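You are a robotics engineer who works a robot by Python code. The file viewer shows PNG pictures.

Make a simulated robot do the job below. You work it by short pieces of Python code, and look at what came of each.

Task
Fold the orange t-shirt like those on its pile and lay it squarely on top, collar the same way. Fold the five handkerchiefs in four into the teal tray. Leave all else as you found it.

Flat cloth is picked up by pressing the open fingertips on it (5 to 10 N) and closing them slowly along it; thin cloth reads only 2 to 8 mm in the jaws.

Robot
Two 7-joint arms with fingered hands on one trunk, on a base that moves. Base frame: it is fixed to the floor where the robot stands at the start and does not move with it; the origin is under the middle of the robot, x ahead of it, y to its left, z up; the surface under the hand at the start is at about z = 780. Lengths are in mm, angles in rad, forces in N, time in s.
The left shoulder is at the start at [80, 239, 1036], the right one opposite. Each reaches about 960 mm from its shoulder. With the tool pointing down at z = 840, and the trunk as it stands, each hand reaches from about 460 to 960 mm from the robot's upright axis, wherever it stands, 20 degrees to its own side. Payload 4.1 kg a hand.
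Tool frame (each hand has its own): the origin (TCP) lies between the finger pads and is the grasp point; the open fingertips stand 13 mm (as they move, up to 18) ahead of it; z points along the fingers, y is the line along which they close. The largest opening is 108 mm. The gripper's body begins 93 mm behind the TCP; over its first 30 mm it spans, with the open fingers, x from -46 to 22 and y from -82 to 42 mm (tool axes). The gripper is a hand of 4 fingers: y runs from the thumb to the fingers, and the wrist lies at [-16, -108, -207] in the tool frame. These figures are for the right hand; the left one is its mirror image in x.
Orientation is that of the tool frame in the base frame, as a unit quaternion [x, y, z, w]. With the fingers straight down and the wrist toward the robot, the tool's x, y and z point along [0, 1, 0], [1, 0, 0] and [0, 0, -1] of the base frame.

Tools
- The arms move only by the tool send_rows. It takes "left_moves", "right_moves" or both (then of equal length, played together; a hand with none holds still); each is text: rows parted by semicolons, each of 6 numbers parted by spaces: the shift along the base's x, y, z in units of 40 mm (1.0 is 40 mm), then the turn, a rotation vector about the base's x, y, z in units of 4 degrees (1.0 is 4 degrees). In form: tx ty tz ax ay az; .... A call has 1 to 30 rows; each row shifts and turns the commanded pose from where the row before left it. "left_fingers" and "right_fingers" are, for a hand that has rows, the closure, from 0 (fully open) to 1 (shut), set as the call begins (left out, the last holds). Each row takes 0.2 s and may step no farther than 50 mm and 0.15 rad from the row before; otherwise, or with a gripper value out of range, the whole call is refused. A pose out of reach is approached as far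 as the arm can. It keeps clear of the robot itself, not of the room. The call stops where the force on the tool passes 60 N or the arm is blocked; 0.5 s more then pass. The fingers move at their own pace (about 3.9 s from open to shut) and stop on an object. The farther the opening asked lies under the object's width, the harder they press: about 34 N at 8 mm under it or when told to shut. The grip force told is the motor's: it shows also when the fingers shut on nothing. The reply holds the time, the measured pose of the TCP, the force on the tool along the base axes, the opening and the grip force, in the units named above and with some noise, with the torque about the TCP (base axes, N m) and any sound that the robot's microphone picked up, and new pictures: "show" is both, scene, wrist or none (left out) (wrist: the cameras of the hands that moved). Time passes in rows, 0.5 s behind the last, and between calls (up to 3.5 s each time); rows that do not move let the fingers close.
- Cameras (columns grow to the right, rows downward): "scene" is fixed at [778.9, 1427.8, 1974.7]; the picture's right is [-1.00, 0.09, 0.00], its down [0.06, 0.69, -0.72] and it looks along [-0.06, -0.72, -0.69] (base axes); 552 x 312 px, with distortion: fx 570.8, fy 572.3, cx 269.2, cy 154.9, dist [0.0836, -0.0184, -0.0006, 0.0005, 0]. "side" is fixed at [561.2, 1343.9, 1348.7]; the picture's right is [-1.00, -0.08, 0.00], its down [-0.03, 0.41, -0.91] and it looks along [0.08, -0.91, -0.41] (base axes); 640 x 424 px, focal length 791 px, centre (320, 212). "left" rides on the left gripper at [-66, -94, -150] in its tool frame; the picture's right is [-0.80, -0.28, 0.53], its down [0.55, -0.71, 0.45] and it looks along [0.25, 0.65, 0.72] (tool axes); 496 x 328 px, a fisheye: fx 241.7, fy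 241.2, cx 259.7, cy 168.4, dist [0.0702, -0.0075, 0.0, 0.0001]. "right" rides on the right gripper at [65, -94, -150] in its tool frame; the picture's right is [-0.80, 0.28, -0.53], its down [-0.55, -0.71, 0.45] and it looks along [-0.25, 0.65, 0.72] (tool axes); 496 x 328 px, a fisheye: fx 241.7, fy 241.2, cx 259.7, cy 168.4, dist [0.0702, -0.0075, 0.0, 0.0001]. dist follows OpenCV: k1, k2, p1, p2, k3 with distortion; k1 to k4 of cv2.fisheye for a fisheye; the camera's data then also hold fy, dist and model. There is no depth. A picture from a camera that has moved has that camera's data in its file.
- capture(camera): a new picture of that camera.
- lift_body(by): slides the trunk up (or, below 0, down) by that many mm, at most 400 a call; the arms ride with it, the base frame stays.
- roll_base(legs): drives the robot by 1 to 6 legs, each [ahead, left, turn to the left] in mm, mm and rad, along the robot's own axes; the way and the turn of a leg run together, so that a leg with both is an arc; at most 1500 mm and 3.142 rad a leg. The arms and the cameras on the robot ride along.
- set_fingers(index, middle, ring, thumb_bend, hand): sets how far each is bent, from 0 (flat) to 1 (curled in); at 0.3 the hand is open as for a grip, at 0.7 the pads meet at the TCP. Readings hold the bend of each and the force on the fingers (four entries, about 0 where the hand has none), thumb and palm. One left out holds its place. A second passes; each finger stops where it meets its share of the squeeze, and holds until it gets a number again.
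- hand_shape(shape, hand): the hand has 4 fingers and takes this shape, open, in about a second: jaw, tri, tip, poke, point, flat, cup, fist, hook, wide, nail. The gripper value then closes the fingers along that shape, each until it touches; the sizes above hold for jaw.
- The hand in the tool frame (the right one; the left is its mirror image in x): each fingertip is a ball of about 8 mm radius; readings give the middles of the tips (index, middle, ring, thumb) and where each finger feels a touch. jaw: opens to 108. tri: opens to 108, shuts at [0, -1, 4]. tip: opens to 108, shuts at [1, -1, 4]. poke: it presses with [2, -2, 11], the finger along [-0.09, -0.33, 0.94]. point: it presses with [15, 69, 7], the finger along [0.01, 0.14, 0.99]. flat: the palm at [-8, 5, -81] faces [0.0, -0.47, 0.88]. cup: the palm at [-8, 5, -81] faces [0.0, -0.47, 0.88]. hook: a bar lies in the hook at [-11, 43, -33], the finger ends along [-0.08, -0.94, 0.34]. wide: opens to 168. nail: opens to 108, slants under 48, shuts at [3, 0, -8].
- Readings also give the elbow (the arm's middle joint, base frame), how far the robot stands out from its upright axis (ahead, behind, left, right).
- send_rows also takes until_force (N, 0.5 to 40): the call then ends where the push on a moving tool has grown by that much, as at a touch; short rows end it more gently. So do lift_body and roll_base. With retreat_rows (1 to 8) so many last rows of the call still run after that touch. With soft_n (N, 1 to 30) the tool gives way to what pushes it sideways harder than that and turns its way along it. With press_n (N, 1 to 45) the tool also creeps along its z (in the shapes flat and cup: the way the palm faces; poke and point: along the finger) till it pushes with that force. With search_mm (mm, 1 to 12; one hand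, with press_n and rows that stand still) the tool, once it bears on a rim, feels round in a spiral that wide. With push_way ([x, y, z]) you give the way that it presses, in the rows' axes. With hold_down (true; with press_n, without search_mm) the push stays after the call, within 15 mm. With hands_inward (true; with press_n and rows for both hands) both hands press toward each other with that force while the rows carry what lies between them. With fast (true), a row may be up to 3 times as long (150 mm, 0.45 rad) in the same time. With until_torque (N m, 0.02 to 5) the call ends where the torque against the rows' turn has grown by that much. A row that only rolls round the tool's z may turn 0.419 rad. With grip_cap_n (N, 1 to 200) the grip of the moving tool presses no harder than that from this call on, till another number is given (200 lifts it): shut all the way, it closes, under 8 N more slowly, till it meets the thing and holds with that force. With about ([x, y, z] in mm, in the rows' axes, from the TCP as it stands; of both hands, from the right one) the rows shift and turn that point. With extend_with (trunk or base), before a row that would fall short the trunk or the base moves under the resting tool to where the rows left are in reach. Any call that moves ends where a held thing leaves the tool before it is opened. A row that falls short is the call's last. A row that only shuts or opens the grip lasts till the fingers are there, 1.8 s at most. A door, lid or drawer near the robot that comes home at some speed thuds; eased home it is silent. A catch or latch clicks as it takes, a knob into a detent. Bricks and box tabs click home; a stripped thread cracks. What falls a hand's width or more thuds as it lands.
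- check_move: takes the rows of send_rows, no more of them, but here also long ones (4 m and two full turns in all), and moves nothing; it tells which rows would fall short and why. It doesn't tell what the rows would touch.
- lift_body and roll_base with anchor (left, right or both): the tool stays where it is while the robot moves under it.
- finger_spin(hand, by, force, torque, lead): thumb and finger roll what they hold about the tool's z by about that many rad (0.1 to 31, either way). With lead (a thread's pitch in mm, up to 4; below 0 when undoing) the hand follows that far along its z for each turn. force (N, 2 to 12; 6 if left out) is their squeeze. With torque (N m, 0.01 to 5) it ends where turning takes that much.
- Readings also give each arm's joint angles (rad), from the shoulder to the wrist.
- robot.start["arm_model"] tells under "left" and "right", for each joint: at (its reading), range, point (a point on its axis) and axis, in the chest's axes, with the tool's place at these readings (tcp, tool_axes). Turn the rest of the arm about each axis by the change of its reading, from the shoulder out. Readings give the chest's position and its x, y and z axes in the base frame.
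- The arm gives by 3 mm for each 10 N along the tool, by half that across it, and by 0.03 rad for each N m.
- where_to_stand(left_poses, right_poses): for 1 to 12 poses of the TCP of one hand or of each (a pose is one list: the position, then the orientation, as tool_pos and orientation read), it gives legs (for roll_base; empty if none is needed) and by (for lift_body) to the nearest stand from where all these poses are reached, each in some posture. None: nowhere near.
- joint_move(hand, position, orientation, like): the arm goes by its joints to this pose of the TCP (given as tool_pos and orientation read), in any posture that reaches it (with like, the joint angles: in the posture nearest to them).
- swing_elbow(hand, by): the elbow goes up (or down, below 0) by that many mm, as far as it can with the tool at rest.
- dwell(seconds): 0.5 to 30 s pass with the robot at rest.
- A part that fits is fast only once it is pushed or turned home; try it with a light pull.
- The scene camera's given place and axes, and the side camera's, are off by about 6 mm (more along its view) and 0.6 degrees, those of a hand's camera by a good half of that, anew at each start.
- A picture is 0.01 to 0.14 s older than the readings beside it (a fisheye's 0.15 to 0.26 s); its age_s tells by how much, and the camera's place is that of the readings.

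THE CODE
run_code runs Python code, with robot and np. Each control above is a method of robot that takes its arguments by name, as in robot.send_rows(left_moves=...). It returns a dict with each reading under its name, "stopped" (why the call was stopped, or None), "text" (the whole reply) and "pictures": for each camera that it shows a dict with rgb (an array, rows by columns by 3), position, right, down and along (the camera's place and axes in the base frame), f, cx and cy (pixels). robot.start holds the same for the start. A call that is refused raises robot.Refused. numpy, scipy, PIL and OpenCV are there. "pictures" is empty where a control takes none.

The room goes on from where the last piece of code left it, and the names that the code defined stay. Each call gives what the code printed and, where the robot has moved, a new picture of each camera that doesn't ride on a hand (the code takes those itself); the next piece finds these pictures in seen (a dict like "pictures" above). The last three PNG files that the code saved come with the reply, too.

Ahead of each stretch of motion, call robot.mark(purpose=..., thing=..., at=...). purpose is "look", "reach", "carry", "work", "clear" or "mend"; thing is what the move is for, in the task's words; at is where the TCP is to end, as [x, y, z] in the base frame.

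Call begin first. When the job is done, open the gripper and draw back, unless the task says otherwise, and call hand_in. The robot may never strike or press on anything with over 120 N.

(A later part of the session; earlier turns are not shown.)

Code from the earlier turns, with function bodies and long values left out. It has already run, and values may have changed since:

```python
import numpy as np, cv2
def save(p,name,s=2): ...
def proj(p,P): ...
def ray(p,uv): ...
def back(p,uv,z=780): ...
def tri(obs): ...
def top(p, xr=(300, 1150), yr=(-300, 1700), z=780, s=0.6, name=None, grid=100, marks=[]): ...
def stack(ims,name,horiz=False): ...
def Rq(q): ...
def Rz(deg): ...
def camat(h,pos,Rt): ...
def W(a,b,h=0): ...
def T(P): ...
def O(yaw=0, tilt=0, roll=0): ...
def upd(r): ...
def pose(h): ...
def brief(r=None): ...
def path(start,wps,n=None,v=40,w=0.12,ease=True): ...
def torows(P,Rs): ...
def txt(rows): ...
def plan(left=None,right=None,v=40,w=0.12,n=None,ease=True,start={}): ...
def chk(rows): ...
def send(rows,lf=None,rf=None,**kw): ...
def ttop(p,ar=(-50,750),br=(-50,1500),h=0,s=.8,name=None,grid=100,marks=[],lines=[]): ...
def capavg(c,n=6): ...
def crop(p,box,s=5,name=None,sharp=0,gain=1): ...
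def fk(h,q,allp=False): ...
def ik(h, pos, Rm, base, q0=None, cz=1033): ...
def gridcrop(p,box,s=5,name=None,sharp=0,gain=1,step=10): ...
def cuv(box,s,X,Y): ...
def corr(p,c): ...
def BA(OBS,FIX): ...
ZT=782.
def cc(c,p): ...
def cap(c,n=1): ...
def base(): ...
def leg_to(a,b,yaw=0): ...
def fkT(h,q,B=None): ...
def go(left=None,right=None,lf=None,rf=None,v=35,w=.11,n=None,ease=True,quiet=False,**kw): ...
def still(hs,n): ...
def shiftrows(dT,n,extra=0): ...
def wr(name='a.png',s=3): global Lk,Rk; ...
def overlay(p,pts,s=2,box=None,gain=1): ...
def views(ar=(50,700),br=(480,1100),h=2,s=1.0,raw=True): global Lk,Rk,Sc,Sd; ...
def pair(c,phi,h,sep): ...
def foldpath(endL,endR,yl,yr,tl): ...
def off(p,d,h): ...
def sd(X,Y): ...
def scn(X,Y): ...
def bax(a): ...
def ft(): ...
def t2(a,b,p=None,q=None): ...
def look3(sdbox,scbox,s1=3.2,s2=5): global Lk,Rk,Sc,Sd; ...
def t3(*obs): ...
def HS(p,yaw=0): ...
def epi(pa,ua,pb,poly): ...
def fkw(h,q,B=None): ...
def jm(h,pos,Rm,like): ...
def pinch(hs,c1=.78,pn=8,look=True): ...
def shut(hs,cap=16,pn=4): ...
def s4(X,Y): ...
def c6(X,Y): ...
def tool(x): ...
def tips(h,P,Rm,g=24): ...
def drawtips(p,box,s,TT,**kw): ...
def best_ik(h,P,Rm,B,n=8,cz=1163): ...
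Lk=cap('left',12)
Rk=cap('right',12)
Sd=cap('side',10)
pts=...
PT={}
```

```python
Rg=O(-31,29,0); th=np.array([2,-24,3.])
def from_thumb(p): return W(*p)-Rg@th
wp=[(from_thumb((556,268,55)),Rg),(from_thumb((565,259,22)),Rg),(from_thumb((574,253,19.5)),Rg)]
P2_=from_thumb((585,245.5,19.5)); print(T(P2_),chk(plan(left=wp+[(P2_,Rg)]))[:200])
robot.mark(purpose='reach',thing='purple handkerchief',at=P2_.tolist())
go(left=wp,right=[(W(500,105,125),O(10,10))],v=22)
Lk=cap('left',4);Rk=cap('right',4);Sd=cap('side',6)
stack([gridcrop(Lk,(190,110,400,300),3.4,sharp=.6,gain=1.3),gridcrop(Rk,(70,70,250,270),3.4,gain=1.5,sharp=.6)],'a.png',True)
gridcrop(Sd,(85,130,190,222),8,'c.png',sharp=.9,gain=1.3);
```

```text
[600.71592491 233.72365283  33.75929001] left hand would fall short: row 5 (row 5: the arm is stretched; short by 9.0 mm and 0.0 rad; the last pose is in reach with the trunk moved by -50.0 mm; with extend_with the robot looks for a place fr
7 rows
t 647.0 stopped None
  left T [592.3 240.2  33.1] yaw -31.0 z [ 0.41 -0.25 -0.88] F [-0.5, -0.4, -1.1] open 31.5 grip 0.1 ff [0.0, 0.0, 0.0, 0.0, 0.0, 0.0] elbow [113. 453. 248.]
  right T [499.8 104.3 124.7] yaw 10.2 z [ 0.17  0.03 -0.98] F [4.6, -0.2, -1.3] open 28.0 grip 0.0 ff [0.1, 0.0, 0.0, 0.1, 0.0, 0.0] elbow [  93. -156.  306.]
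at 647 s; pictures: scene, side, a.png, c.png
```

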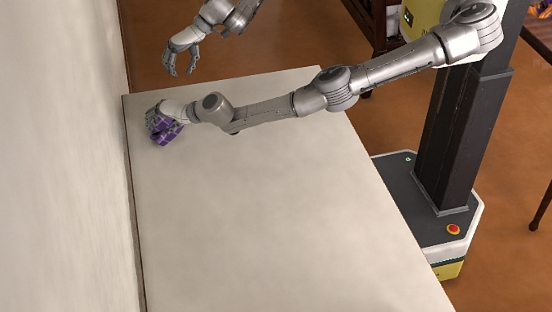

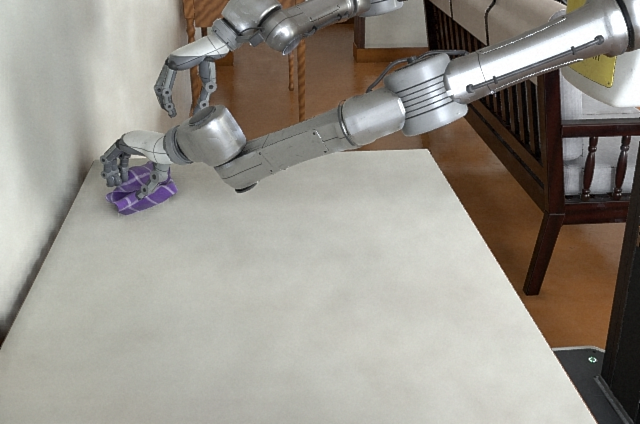

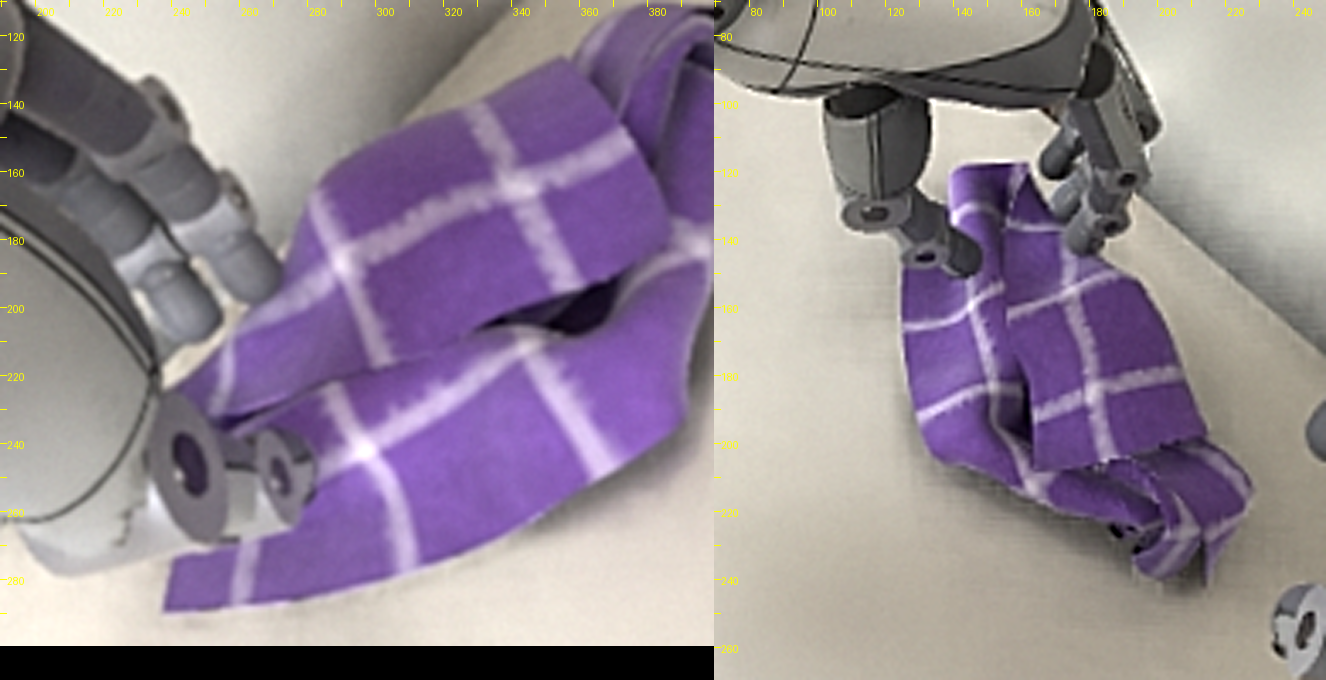

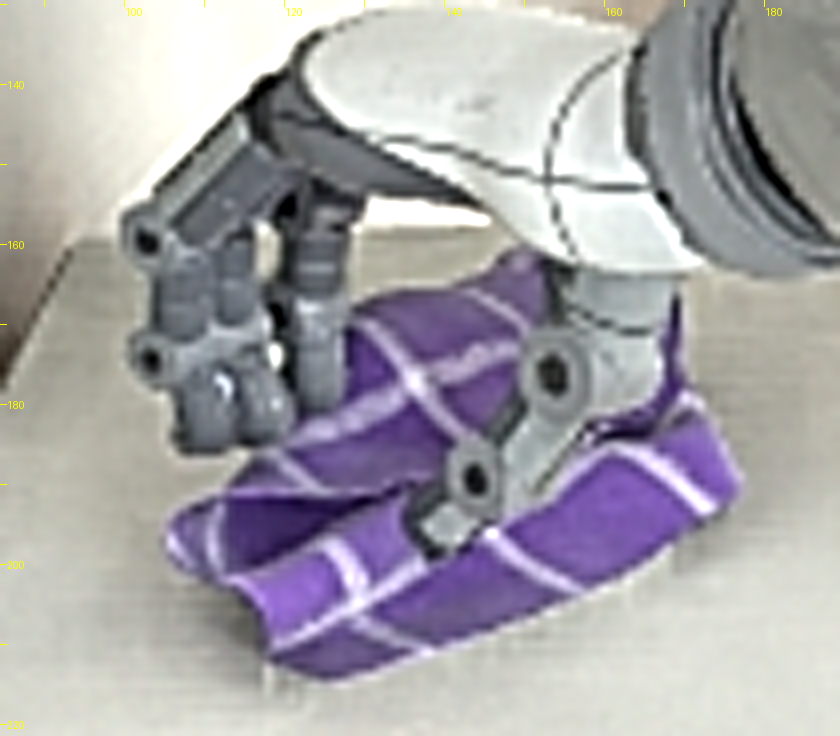

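```python
rows={'left':np.r_[shiftrows((2,-2,-2),2),np.zeros((4,6))]}
r=send(rows,lf=1,grip_cap_n=16); brief(r); ft()
Lk=cap('left',4);Rk=cap('right',4);Sd=cap('side',6)
stack([gridcrop(Lk,(190,110,400,300),3.4,sharp=.6,gain=1.3),gridcrop(Rk,(70,70,250,270),3.4,gain=1.5,sharp=.6)],'a.png',True)
gridcrop(Sd,(85,130,190,222),8,'c.png',sharp=.9,gain=1.3);
```

```text
t 648.8 stopped None
  left T [594.9 237.6  30.4] yaw -31.0 z [ 0.41 -0.25 -0.88] F [-0.7, -0.9, -0.3] open 0.0 grip 0.2 ff [0.1, 0.0, 0.0, 0.0, 0.1, 0.0] elbow [110. 432. 246.]
  right T [499.8 104.  124.7] yaw 10.1 z [ 0.17  0.04 -0.98] F [4.3, 0.0, -1.5] open 28.0 grip 0.2 ff [0.1, 0.1, 0.1, 0.1, 0.1, 0.1] elbow [  93. -156.  306.]
['left_fingertips: [[-9.3, 5.8, 5.4], [9.4, 1.2, 4.2], [27.7, 1.2, 0.5], [-0.9, -8.9, 4.1]]', 'right_fingertips: [[7.2, 23.1, 5.2], [-10.3, 21.7, 4.0], [-27.2, 22.6, 0.6], [-1.0, -24.1, 3.0]]']
at 649 s; pictures: scene, side, a.png, c.png
```

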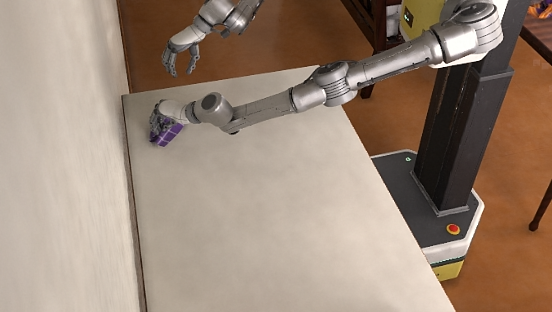

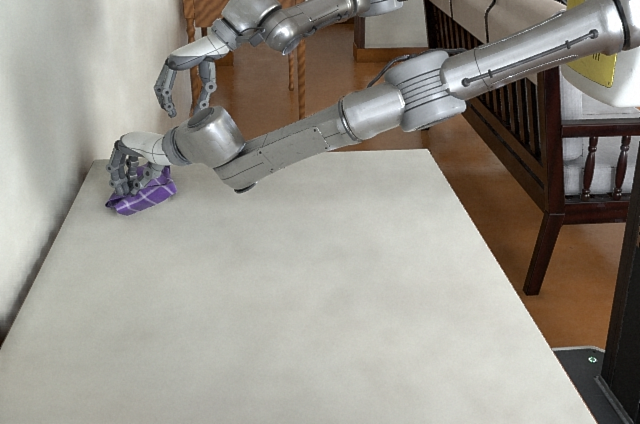

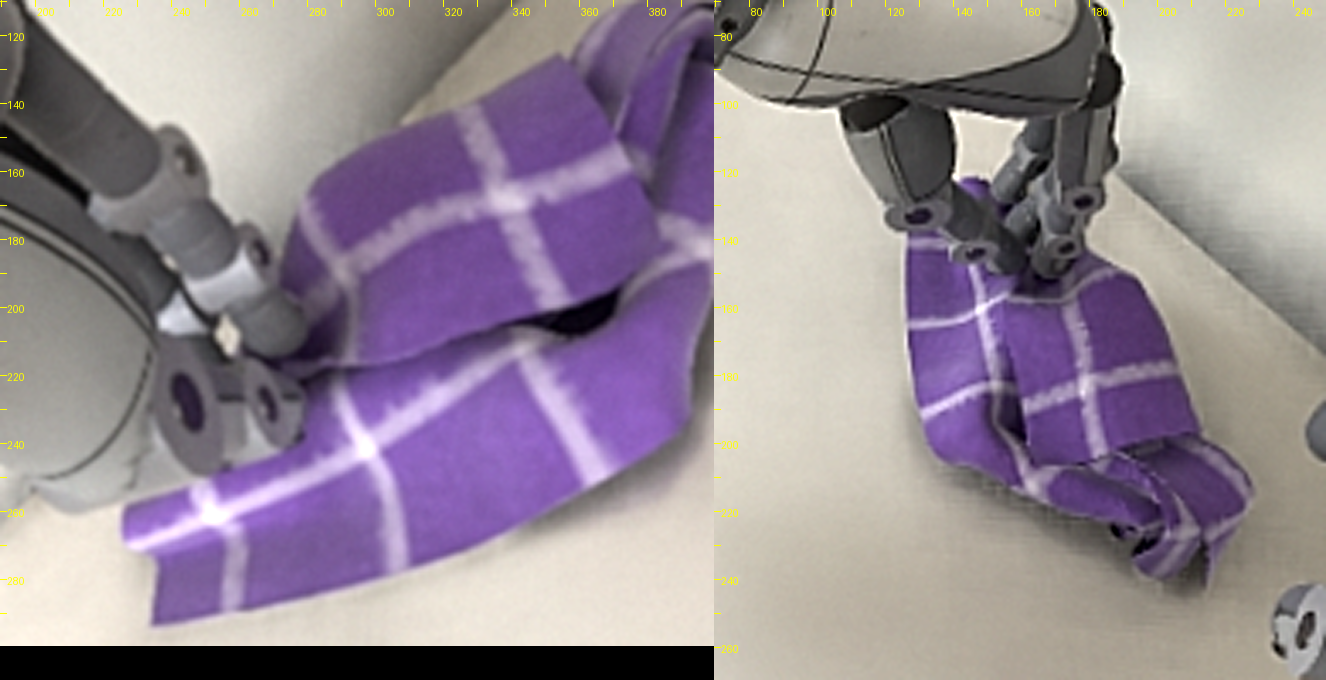

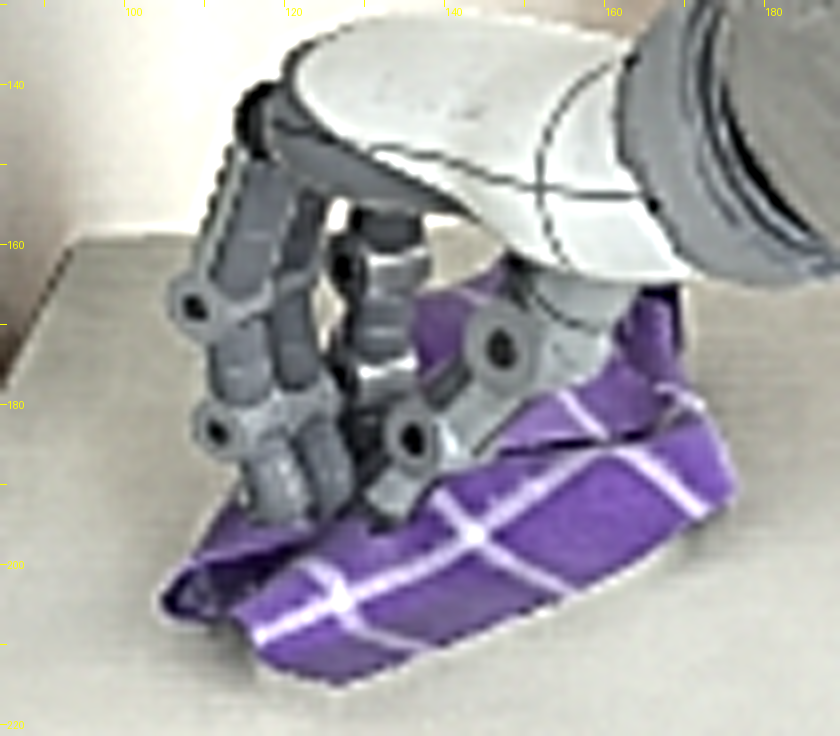

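```python
robot.mark(purpose='work',thing='purple handkerchief',at=W(580,245,65).tolist())
rows={'left':np.r_[np.zeros((2,6)),shiftrows((-12,6,32),4)]}
r=send(rows,lf=1,grip_cap_n=16); brief(r); ft()
Lk=cap('left',4);Rk=cap('right',4);Sd=cap('side',6)
stack([gridcrop(Lk,(190,110,400,300),3.4,sharp=.6,gain=1.3),gridcrop(Rk,(70,70,250,270),3.4,gain=1.5,sharp=.6)],'a.png',True)
gridcrop(Sd,(85,130,190,222),8,'c.png',sharp=.9,gain=1.3);
```

```text
t 650.7 stopped None
  left T [580.3 244.6  63.5] yaw -31.0 z [ 0.41 -0.25 -0.88] F [-0.4, -0.7, -1.4] open 0.0 grip 3.0 ff [0.1, 0.0, 0.1, 0.0, 0.0, 0.1] elbow [122. 514. 268.]
  right T [499.8 104.2 124.7] yaw 10.2 z [ 0.17  0.04 -0.98] F [2.8, -0.9, -1.5] open 28.0 grip 0.1 ff [0.0, 0.0, 0.1, 0.1, 0.0, 0.0] elbow [  93. -156.  306.]
['left_fingertips: [[-8.8, 5.6, 5.3], [8.9, 3.6, 3.9], [27.9, 4.3, 1.4], [-1.8, -4.4, 2.5]]', 'right_fingertips: [[7.2, 23.1, 5.2], [-10.3, 21.7, 4.0], [-27.2, 22.6, 0.6], [-1.0, -24.1, 3.0]]']
at 651 s; pictures: scene, side, a.png, c.png
```

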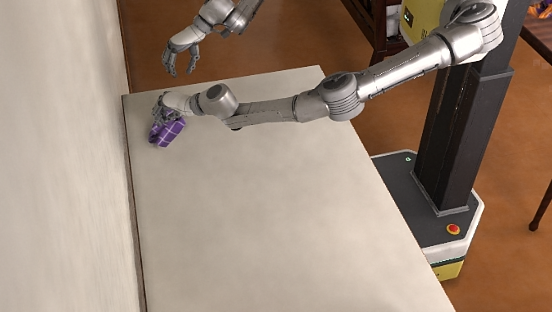

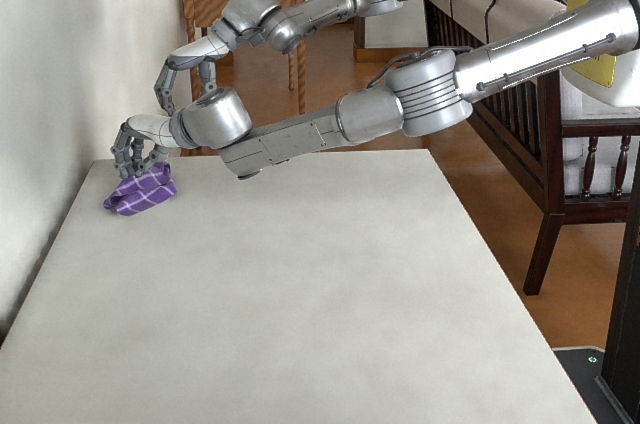

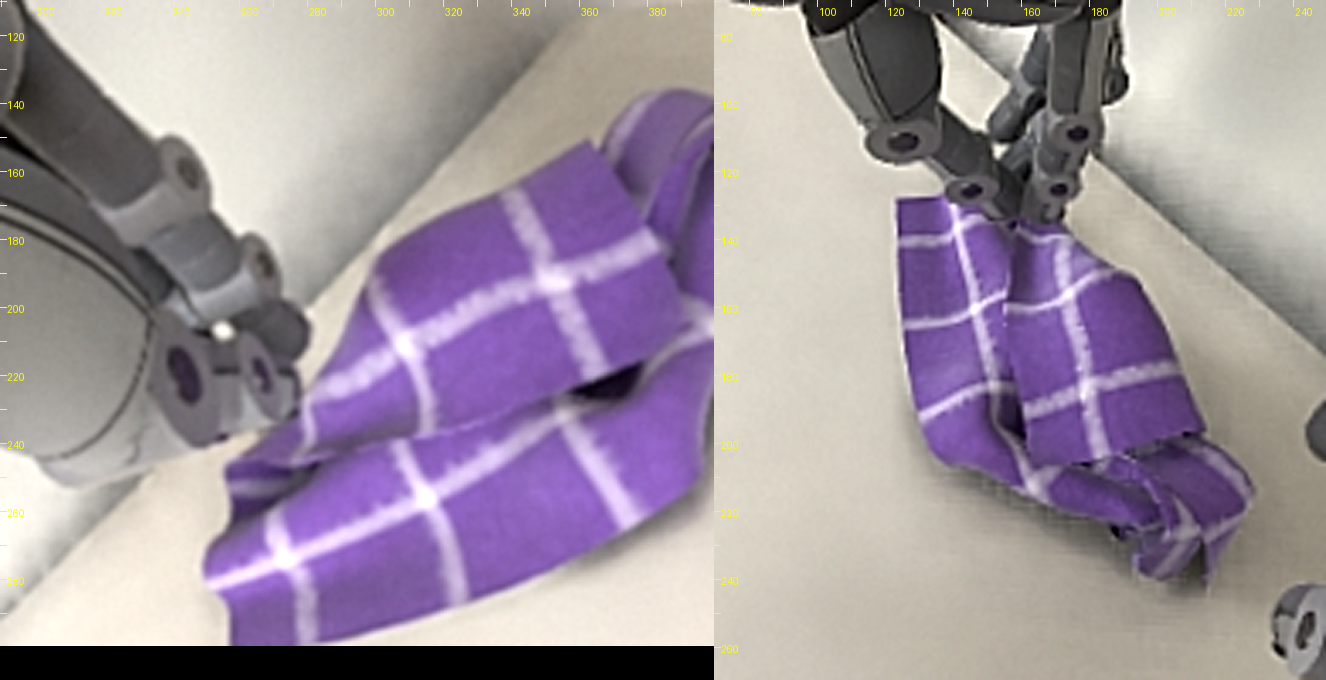

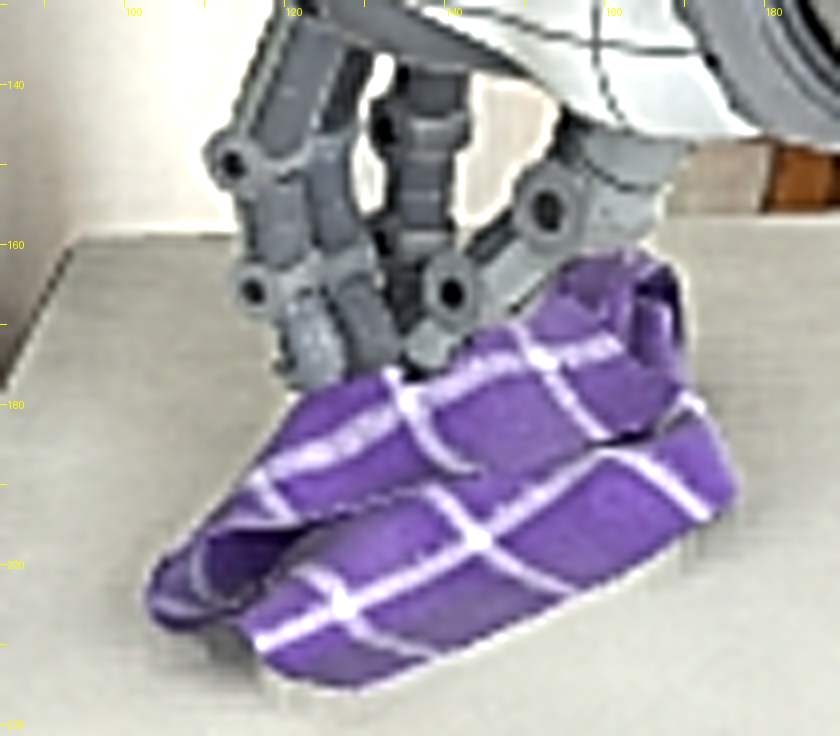

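```python
Lk=cap('left',12);Rk=cap('right',12);Sd=cap('side',10);Sc=cap('scene',8)
gridcrop(Lk,(340,120,450,260),7,'a.png',sharp=.9,gain=1.45)
gridcrop(Rk,(145,170,245,255),10,'b.png',sharp=.9,gain=1.8)
stack([gridcrop(Sd,(135,150,185,200),12,sharp=.9,gain=1.4),gridcrop(Sc,(150,90,195,135),13,sharp=.9,gain=1.4)],'c.png',True)
```

```text
at 651 s; pictures: a.png, b.png, c.png
```

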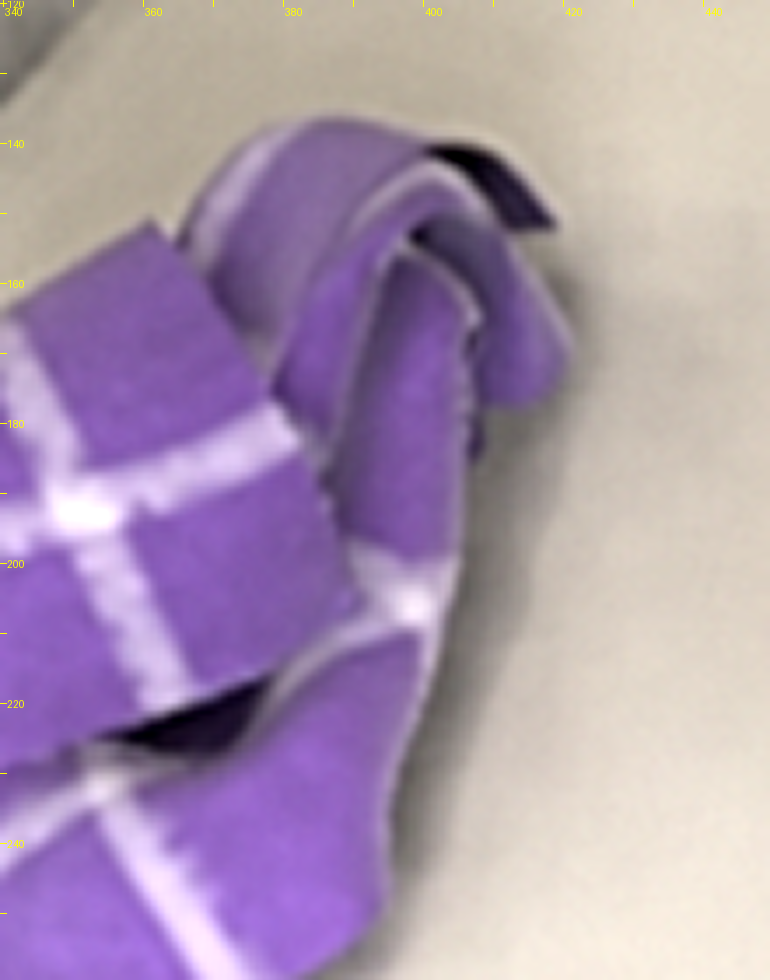

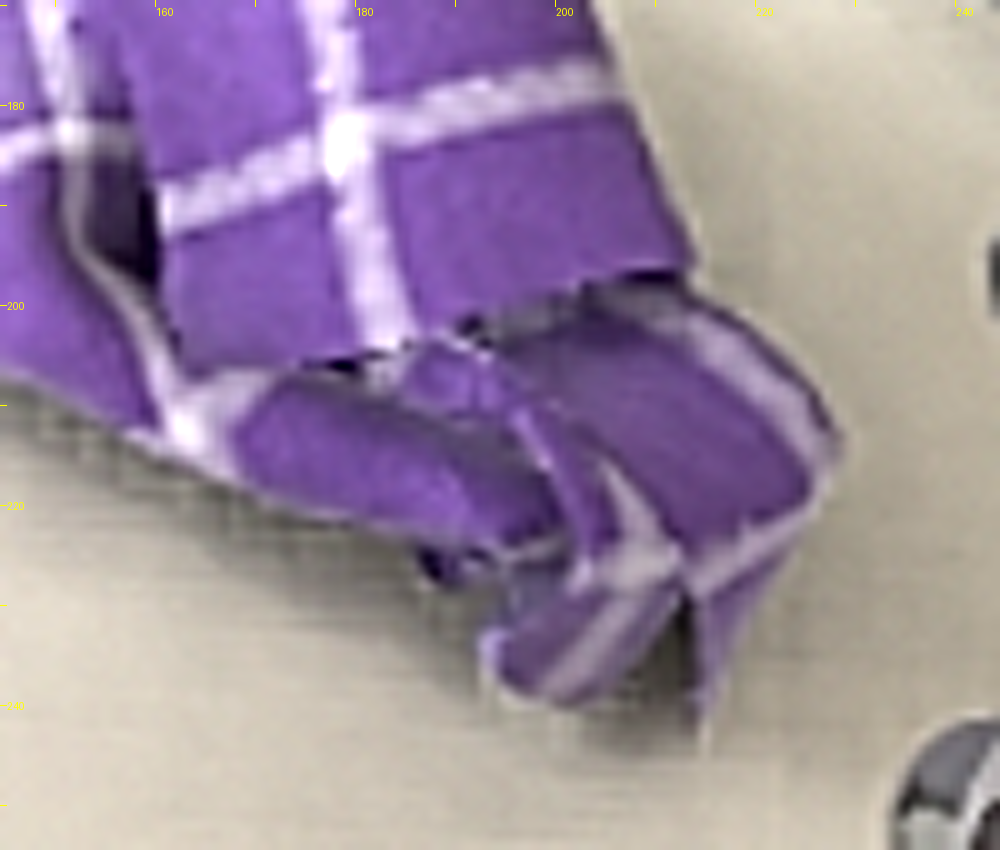

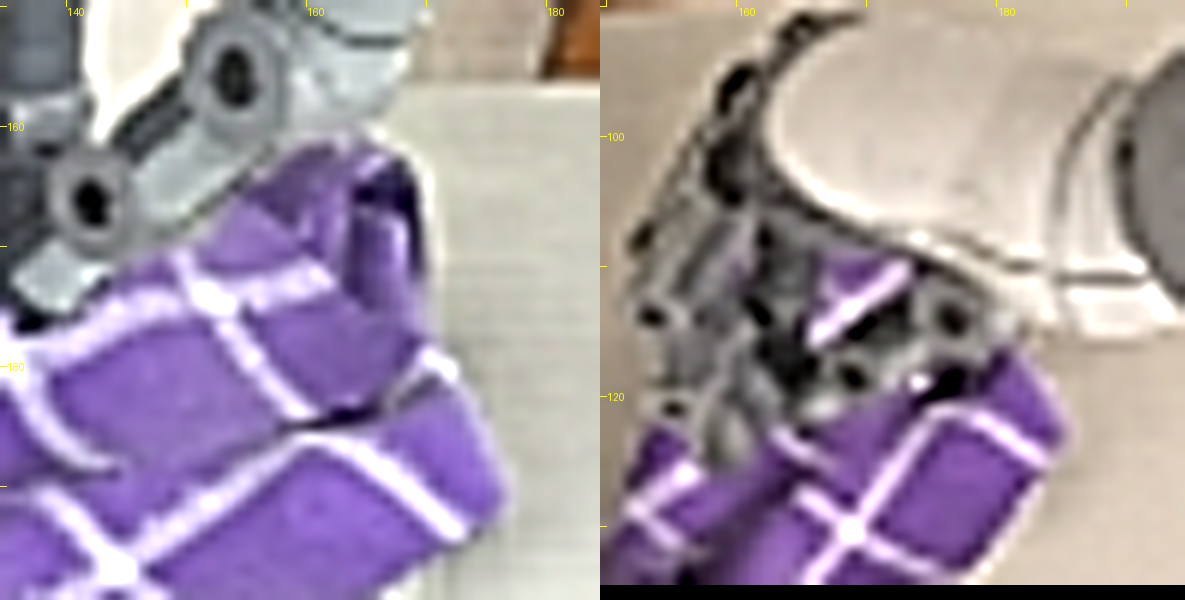

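```python
pts={'tip':[(Lk,(419,152.5)),(Rk,(215,242))],
'edge top':[(Lk,(402,141)),(Rk,(213.5,228.5))],
'edge mid':[(Lk,(410,142)),(Rk,(214,232))],
'far top':[(Lk,(382,138)),(Rk,(227,217))],
'far back':[(Lk,(368,157)),(Rk,(211,200))],
'pleat top':[(Lk,(401,144.5)),(Rk,(210,226)),(Sd,(165.5,162.5))],
'pleat tip':[(Lk,(421,170)),(Rk,(198,239.5))],
'pleat tip2':[(Lk,(414,177.5)),(Rk,(193,236))],
'pleat in':[(Lk,(398,153)),(Rk,(202,227.5)),(Sd,(164,166.5))],
'small':[(Lk,(408,184)),(Rk,(188,227.5))],
}
for n,o in pts.items(): print(n,t3(*o))
print('table pts',[T(back(Rk,u,ZT+1)).round().tolist() for u in [(215,242),(200,240),(193,237),(210,233),(188,228)]],[T(back(Lk,u,ZT+1)).round().tolist() for u in [(419,152.5),(411,152.5),(421,170),(414,177.5),(408,184)]])
for B in [(-328,256,0),(-328,340,0),(-328,430,0)]:
    for yr,rr in [(-75,50),(-60,50),(-85,55)]:
        o=best_ik('right',W(550,100,31),O(yr,0,rr),B,n=4); print(B,yr,rr,None if o is None else (round(o[0],2),o[1].round(2)))
```

```text
tip ([542.1, 100.5, 4.8], [0.4, 0.4])
edge top ([541.2, 115.4, 30.0], [2.3, 2.3])
edge mid ([538.1, 111.8, 26.4], [0.5, 0.5])
far top ([567.4, 109.4, 29.6], [2.1, 2.1])
far back ([569.0, 137.3, 30.6], [0.0, 0.0])
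pleat top ([539.7, 120.5, 30.4], [2.1, 1.6, 0.6])
pleat tip ([532.8, 119.1, 0.5], [0.7, 0.7])
pleat tip2 ([535.9, 126.6, -2.6], [2.2, 2.2])
pleat in ([540.6, 126.1, 23.8], [4.3, 5.6, 1.5])
small ([537.1, 137.7, 0.9], [0.7, 0.7])
table pts [[544.0, 100.0, 1.0], [533.0, 117.0, 1.0], [530.0, 126.0, 1.0], [550.0, 111.0, 1.0], [536.0, 137.0, 1.0]] [[546.0, 96.0, 1.0], [555.0, 96.0, 1.0], [533.0, 119.0, 1.0], [536.0, 129.0, 1.0], [538.0, 138.0, 1.0]]
(-328, 256, 0) -75 50 (np.float64(0.52), array([ 0.84,  0.14, -0.62,  0.87, -0.39, -1.13,  2.48]))
(-328, 256, 0) -60 50 (np.float64(0.62), array([ 0.82,  0.33, -0.8 ,  1.05, -0.16, -0.96,  2.38]))
(-328, 256, 0) -85 55 (np.float64(0.28), array([ 0.89,  0.08, -0.64,  0.72, -0.51, -1.19,  2.73]))
(-328, 340, 0) -75 50 (np.float64(0.61), array([ 0.76,  0.21, -0.44,  0.95, -0.43, -1.04,  2.32]))
(-328, 340, 0) -60 50 (np.float64(0.71), array([ 0.76,  0.45, -0.73,  1.1 , -0.1 , -0.87,  2.29]))
(-328, 340, 0) -85 55 (np.float64(0.38), array([ 0.8 ,  0.19, -0.54,  0.85, -0.51, -1.13,  2.62]))
(-328, 430, 0) -75 50 (np.float64(0.65), array([ 0.71,  0.25, -0.23,  0.96, -0.43, -0.92,  2.14]))
(-328, 430, 0) -60 50 (np.float64(0.85), array([ 0.71,  0.53, -0.6 ,  1.08, -0.03, -0.76,  2.15]))
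(-328, 430, 0) -85 55 (np.float64(0.51), array([ 0.74,  0.26, -0.36,  0.88, -0.54, -1.  ,  2.49]))
at 651 s; pictures: none, as the robot has not moved
```

```python
robot.mark(purpose='reach',thing='purple handkerchief',at=W(553,121,14).tolist())
go(left=[(W(520,310,130),O(-22,15)),(W(430,430,175),O(-10,5))],right=[(W(548,119,80),O(8,2)),(W(553,121,50),O(8,0))],lf=.75,rf=.45,v=30)
go(right=[(W(553,121,14.5),O(8,-.3))],n=4)
Rk=cap('right',4); I1=gridcrop(Rk,(150,130,330,310),3.6,gain=1.6,sharp=.6)
r=send(still(['right'],8),rf=1,grip_cap_n=16); brief(r); ft()
Rk=cap('right',4); stack([I1,gridcrop(Rk,(150,130,330,310),3.6,gain=1.6,sharp=.6)],'a.png',True)
```

```text
11 rows
t 654.7 stopped None
  left T [429.3 429.3 175.5] yaw -10.2 z [ 0.09 -0.02 -1.  ] F [0.2, 0.4, 0.4] open 28.0 grip 0.0 ff [0.0, 0.0, 0.0, 0.1, 0.0, 0.0] elbow [ 75. 674. 529.]
  right T [553.1 119.7  50.9] yaw 8.0 z [ 0.   -0.01 -1.  ] F [1.5, -0.1, -1.1] open 56.5 grip 0.1 ff [0.1, 0.0, 0.0, 0.0, 0.0, 0.0] elbow [130. -48. 297.]
4 rows
t 655.8 stopped None
  left T [429.2 429.3 175.6] yaw -10.2 z [ 0.09 -0.02 -1.  ] F [0.3, 0.4, 0.4] open 28.0 grip 0.0 ff [0.0, 0.0, 0.1, 0.0, 0.0, 0.0] elbow [ 75. 674. 529.]
  right T [552.2 121.8  13.8] yaw 8.1 z [-0.01 -0.   -1.  ] F [-0.3, 1.8, -1.5] open 56.5 grip 0.1 ff [0.0, 0.0, 0.0, 0.0, 0.1, 0.0] elbow [128. -31. 279.]
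t 660.1 stopped None
  left T [429.2 429.4 175.6] yaw -10.2 z [ 0.09 -0.02 -1.  ] F [0.1, 0.4, 0.4] open 28.0 grip 0.2 ff [0.0, 0.0, 0.1, 0.0, 0.0, 0.0] elbow [ 75. 674. 528.]
  right T [552.1 121.8  14.3] yaw 8.1 z [-0.01 -0.   -1.  ] F [-0.3, 1.8, -0.8] open 0.0 grip 16.2 ff [0.0, 0.0, 0.0, 0.1, 0.1, 0.0] elbow [127. -32. 279.]
['left_fingertips: [[-8.5, 21.4, 4.5], [9.2, 21.5, 3.7], [27.9, 21.9, 0.1], [0.4, -21.9, 3.1]]', 'right_fingertips: [[13.5, 1.6, 4.5], [-9.8, 2.8, 5.2], [-27.1, -0.3, 0.9], [1.5, -10.6, 3.6]]']
at 660 s; pictures: scene, side, a.png
```

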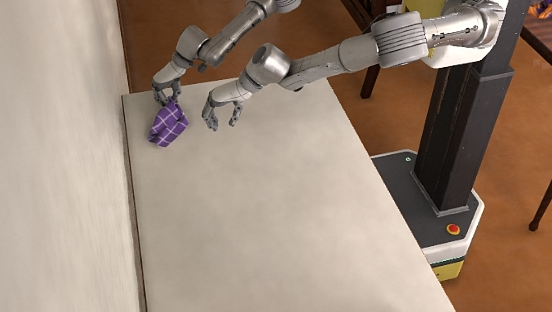

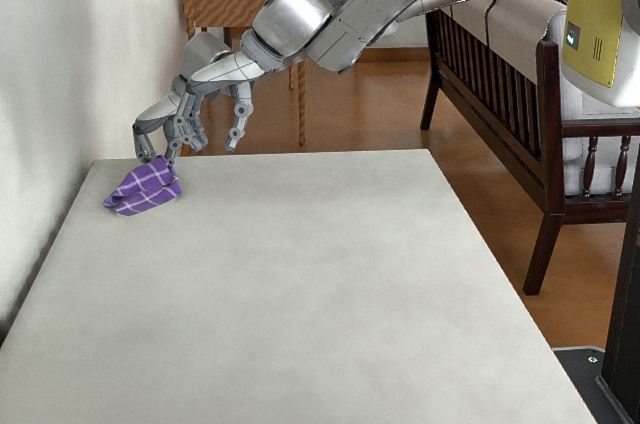

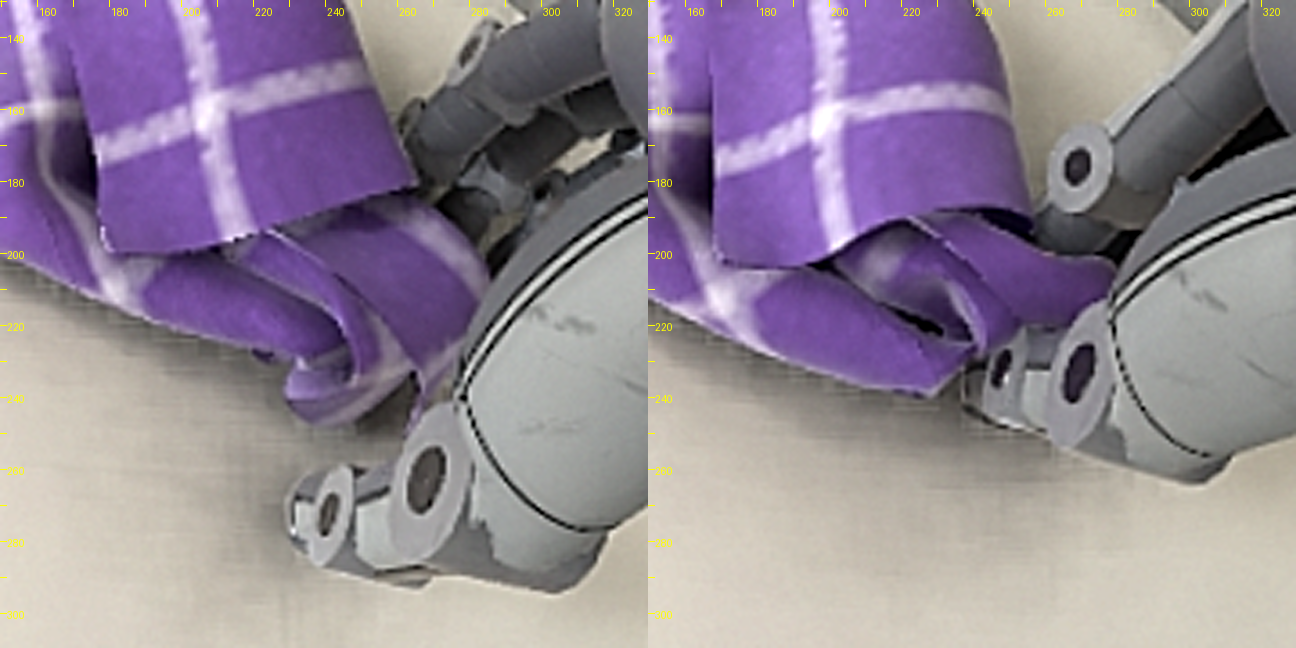

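```python
robot.mark(purpose='work',thing='purple handkerchief',at=W(385,290,335).tolist())
go(right=[(W(535,140,100),O(6,0)),(W(470,205,230),O(2,0)),(W(385,280,335),O(-5,0))],left=[(W(380,450,190),O(5,2,-15)),(W(310,450,205),O(25,0,-40))],v=28,w=.09)
upd(robot.dwell(seconds=.6))
look3((190,10,370,230),(180,0,320,150),s1=3.4,s2=5)
```

```text
17 rows
t 664.2 stopped None
  left T [309.7 451.  205.4] yaw 25.1 z [ 0.27 -0.58 -0.77] F [-0.4, 0.7, -1.9] open 28.0 grip 0.0 ff [0.1, 0.1, 0.0, 0.0, 0.1, 0.1] elbow [-29. 809. 458.]
  right T [384.9 280.3 334.5] yaw -5.0 z [ 0.  0. -1.] F [1.9, 0.1, -1.8] open 0.0 grip 15.9 ff [0.1, 0.0, 0.0, 0.0, 0.0, 0.1] elbow [145. -32. 440.]
at 665 s; pictures: scene, side, a.png, c.png
```

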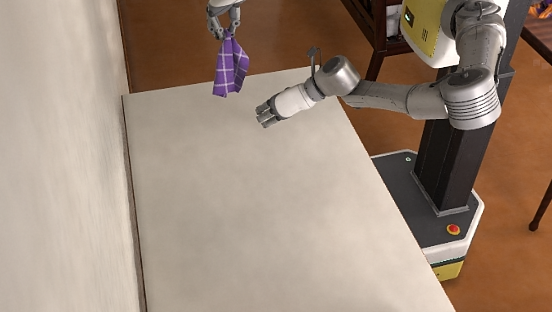

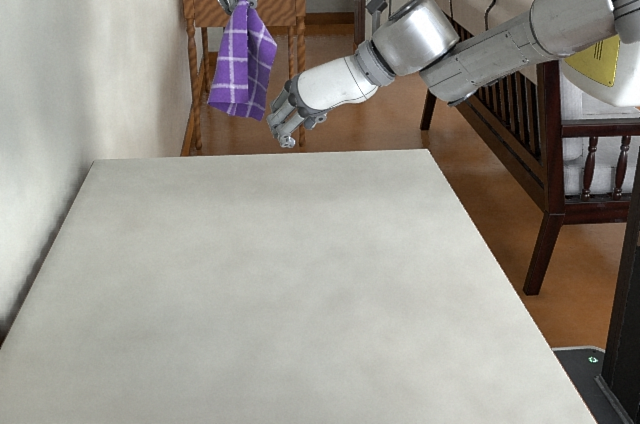

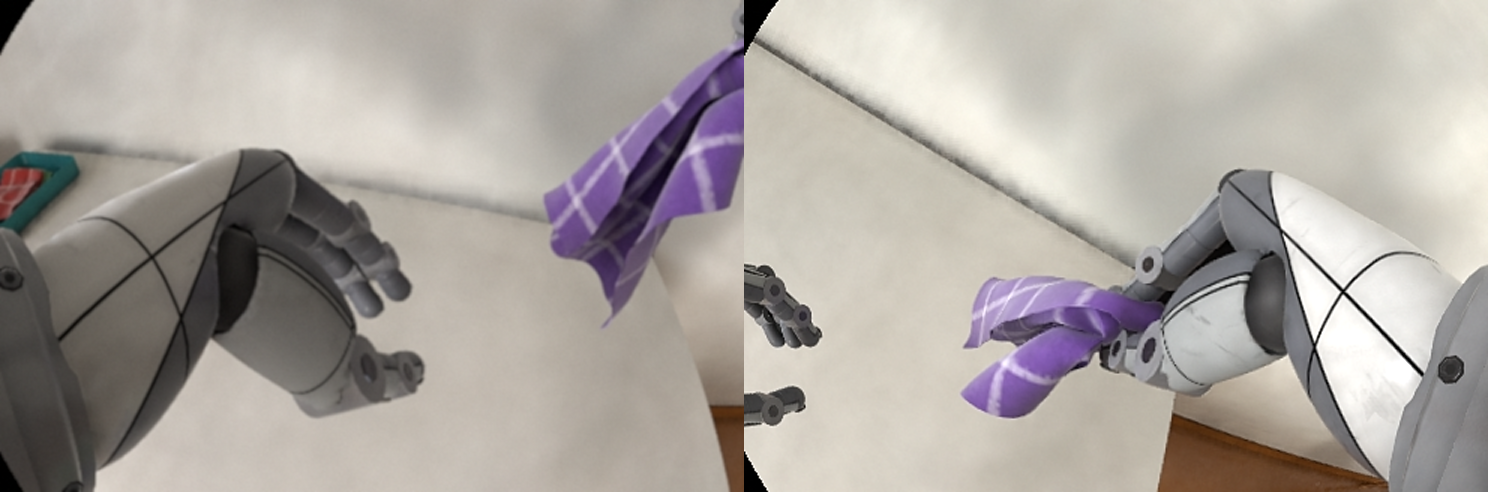

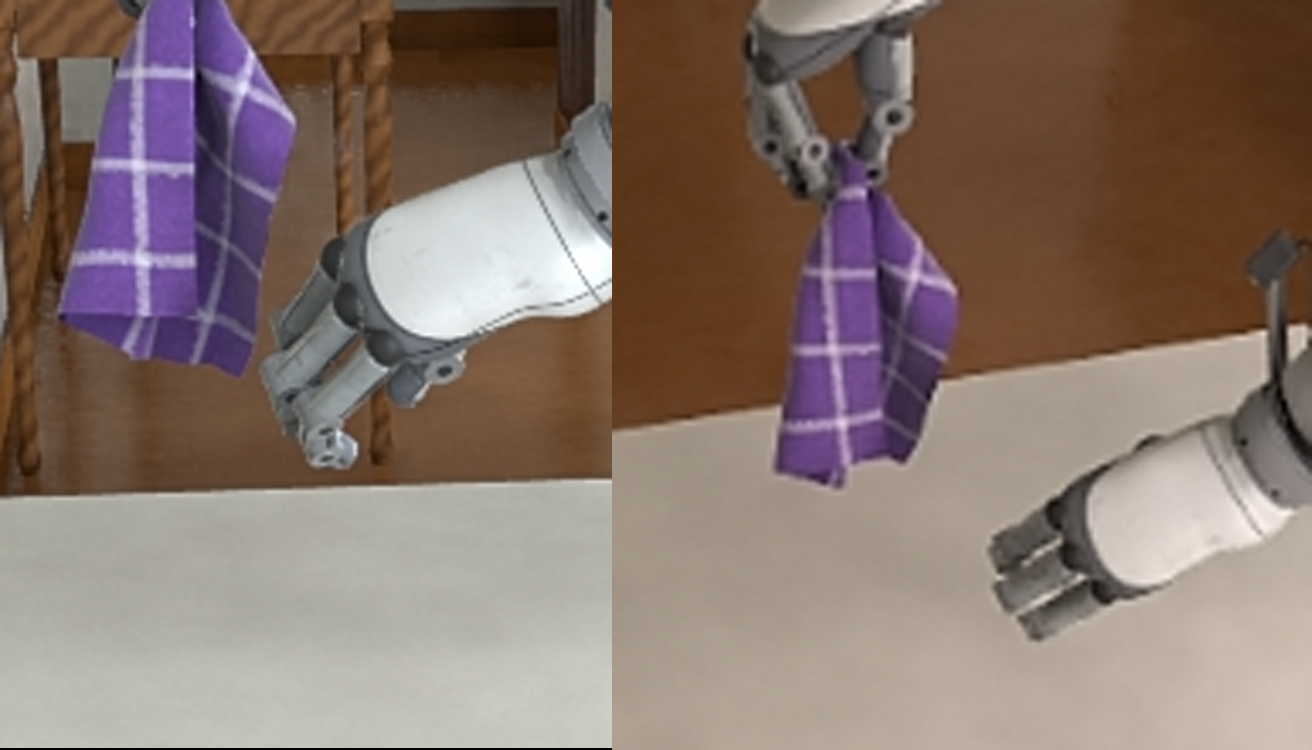

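```python
Lk=cap('left',8);Rk=cap('right',8);Sd=cap('side',8);Sc=cap('scene',8)
stack([gridcrop(Lk,(350,15,496,230),4,sharp=.8,gain=1.4),gridcrop(Rk,(135,170,290,290),5,sharp=.8,gain=1.4)],'a.png',True)
stack([gridcrop(Sd,(198,0,288,130),7,sharp=.8,gain=1.3),gridcrop(Sc,(205,20,260,105),10,sharp=.7,gain=1.3)],'c.png',True)
```

```text
at 665 s; pictures: a.png, c.png
```

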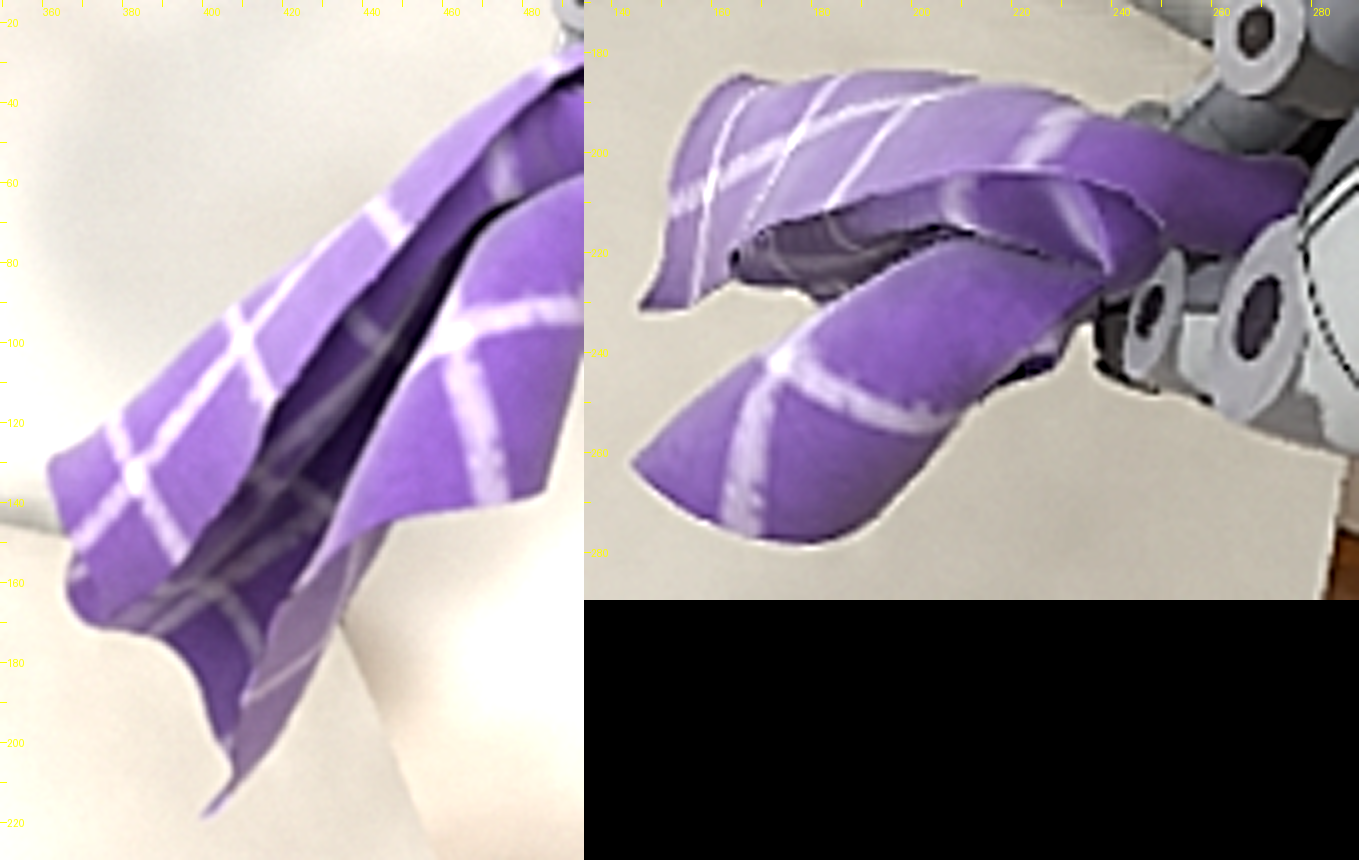

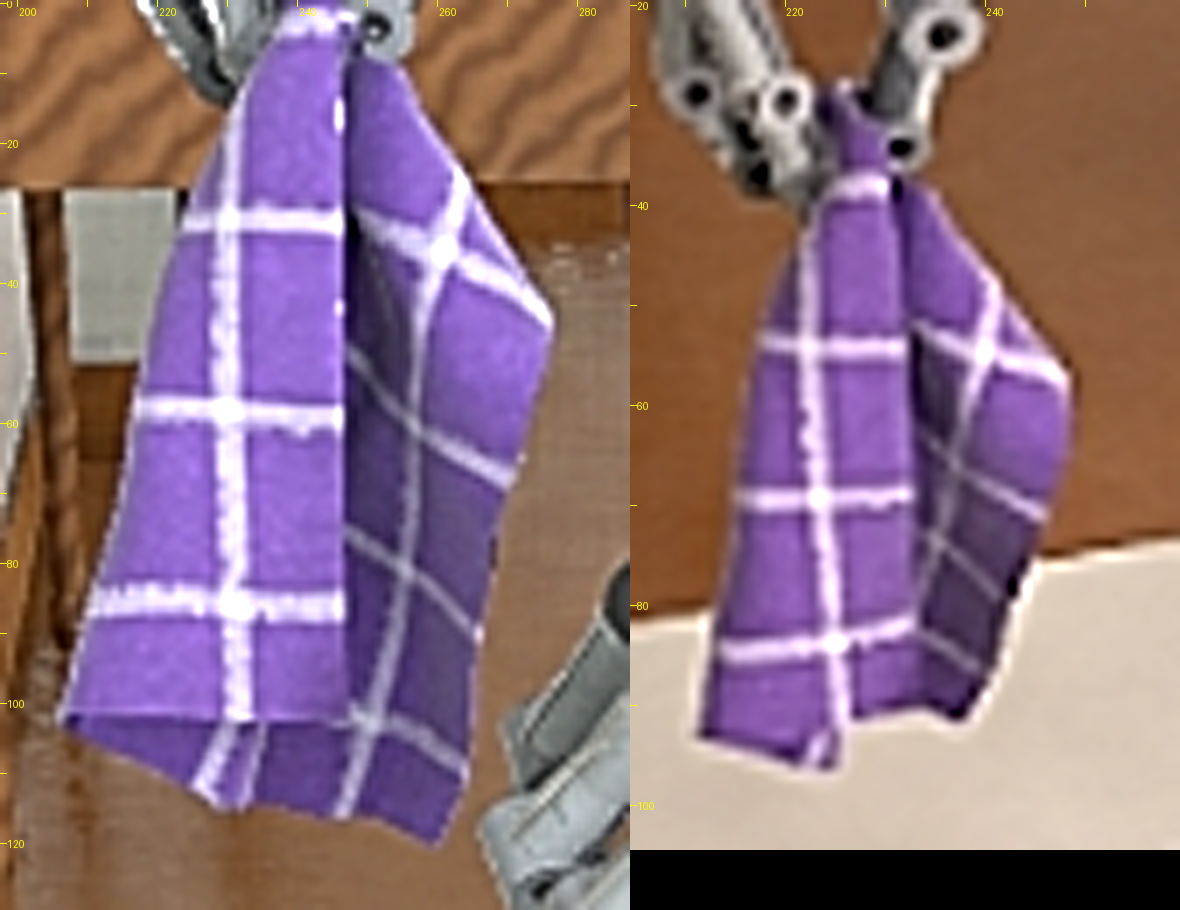

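```python
pts={'P1':[(Rk,(145.5,231)),(Sd,(247.5,102.5)),(Sc,(234,90))],
'e1':[(Lk,(395,153)),(Rk,(156,230)),(Sd,(246.7,86)),(Sc,(233,82))],
'x11':[(Lk,(383,133.5)),(Rk,(160,206.5)),(Sd,(231,86)),(Sc,(225,83.7))],
'bot1':[(Lk,(368,153)),(Rk,(152,212)),(Sd,(232,102))],
'e2':[(Lk,(416.5,116)),(Rk,(168,214)),(Sd,(246.5,59)),(Sc,(232.7,69))],
'x21':[(Lk,(409,100)),(Rk,(177,196.5)),(Sd,(230,58)),(Sc,(223.5,69))],
'e3':[(Lk,(448,76)),(Rk,(184,210)),(Sd,(246.5,31)),(Sc,(232,54))],
'fold bot':[(Lk,(362,129)),(Rk,(165,184.5)),(Sd,(206.5,102)),(Sc,(211.5,93))],
'P2':[(Lk,(400,218)),(Sd,(260,120.5)),(Sc,(238,91.3))],
'bulge':[(Lk,(436,148)),(Rk,(144,262))],
'bulge2':[(Lk,(485,137)),(Sd,(276,46)),(Sc,(248,58))],
}
PT={}
for n,o in pts.items(): PT[n]=np.array(t3(*o)[0]); print(n,t3(*o))
v1=PT['x11']-PT['e1']; v2=PT['e2']-PT['P1']; n=np.cross(v2,v1); n/=np.linalg.norm(n); print('normal',n,np.degrees(np.arctan2(n[1],n[0])),v1,v2)
```

```text
P1 ([377.0, 349.4, 211.9], [0.5, 1.0, 1.2])
e1 ([377.1, 340.5, 235.5], [2.0, 0.6, 0.6, 1.1])
x11 ([401.1, 347.6, 238.4], [1.4, 0.4, 0.9, 0.3])
bot1 ([400.5, 352.5, 213.3], [0.4, 0.3, 0.2])
e2 ([377.5, 339.9, 278.3], [0.8, 4.2, 2.2, 1.9])
x21 ([400.7, 338.8, 280.0], [0.5, 0.4, 0.7, 0.4])
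e3 ([374.1, 332.6, 319.2], [0.3, 0.5, 0.4, 0.4])
fold bot ([439.8, 353.0, 215.6], [0.4, 1.6, 1.1, 2.1])
P2 ([357.9, 299.6, 166.9], [1.6, 1.7, 1.1])
bulge ([333.9, 341.2, 280.3], [0.2, 0.2])
bulge2 ([328.4, 318.1, 295.3], [8.0, 3.4, 4.7])
normal [-0.29622399  0.94517531  0.137459  ] 107.40132495780666 [24.   7.1  2.9] [ 0.5 -9.5 66.4]
at 665 s; pictures: none, as the robot has not moved
```

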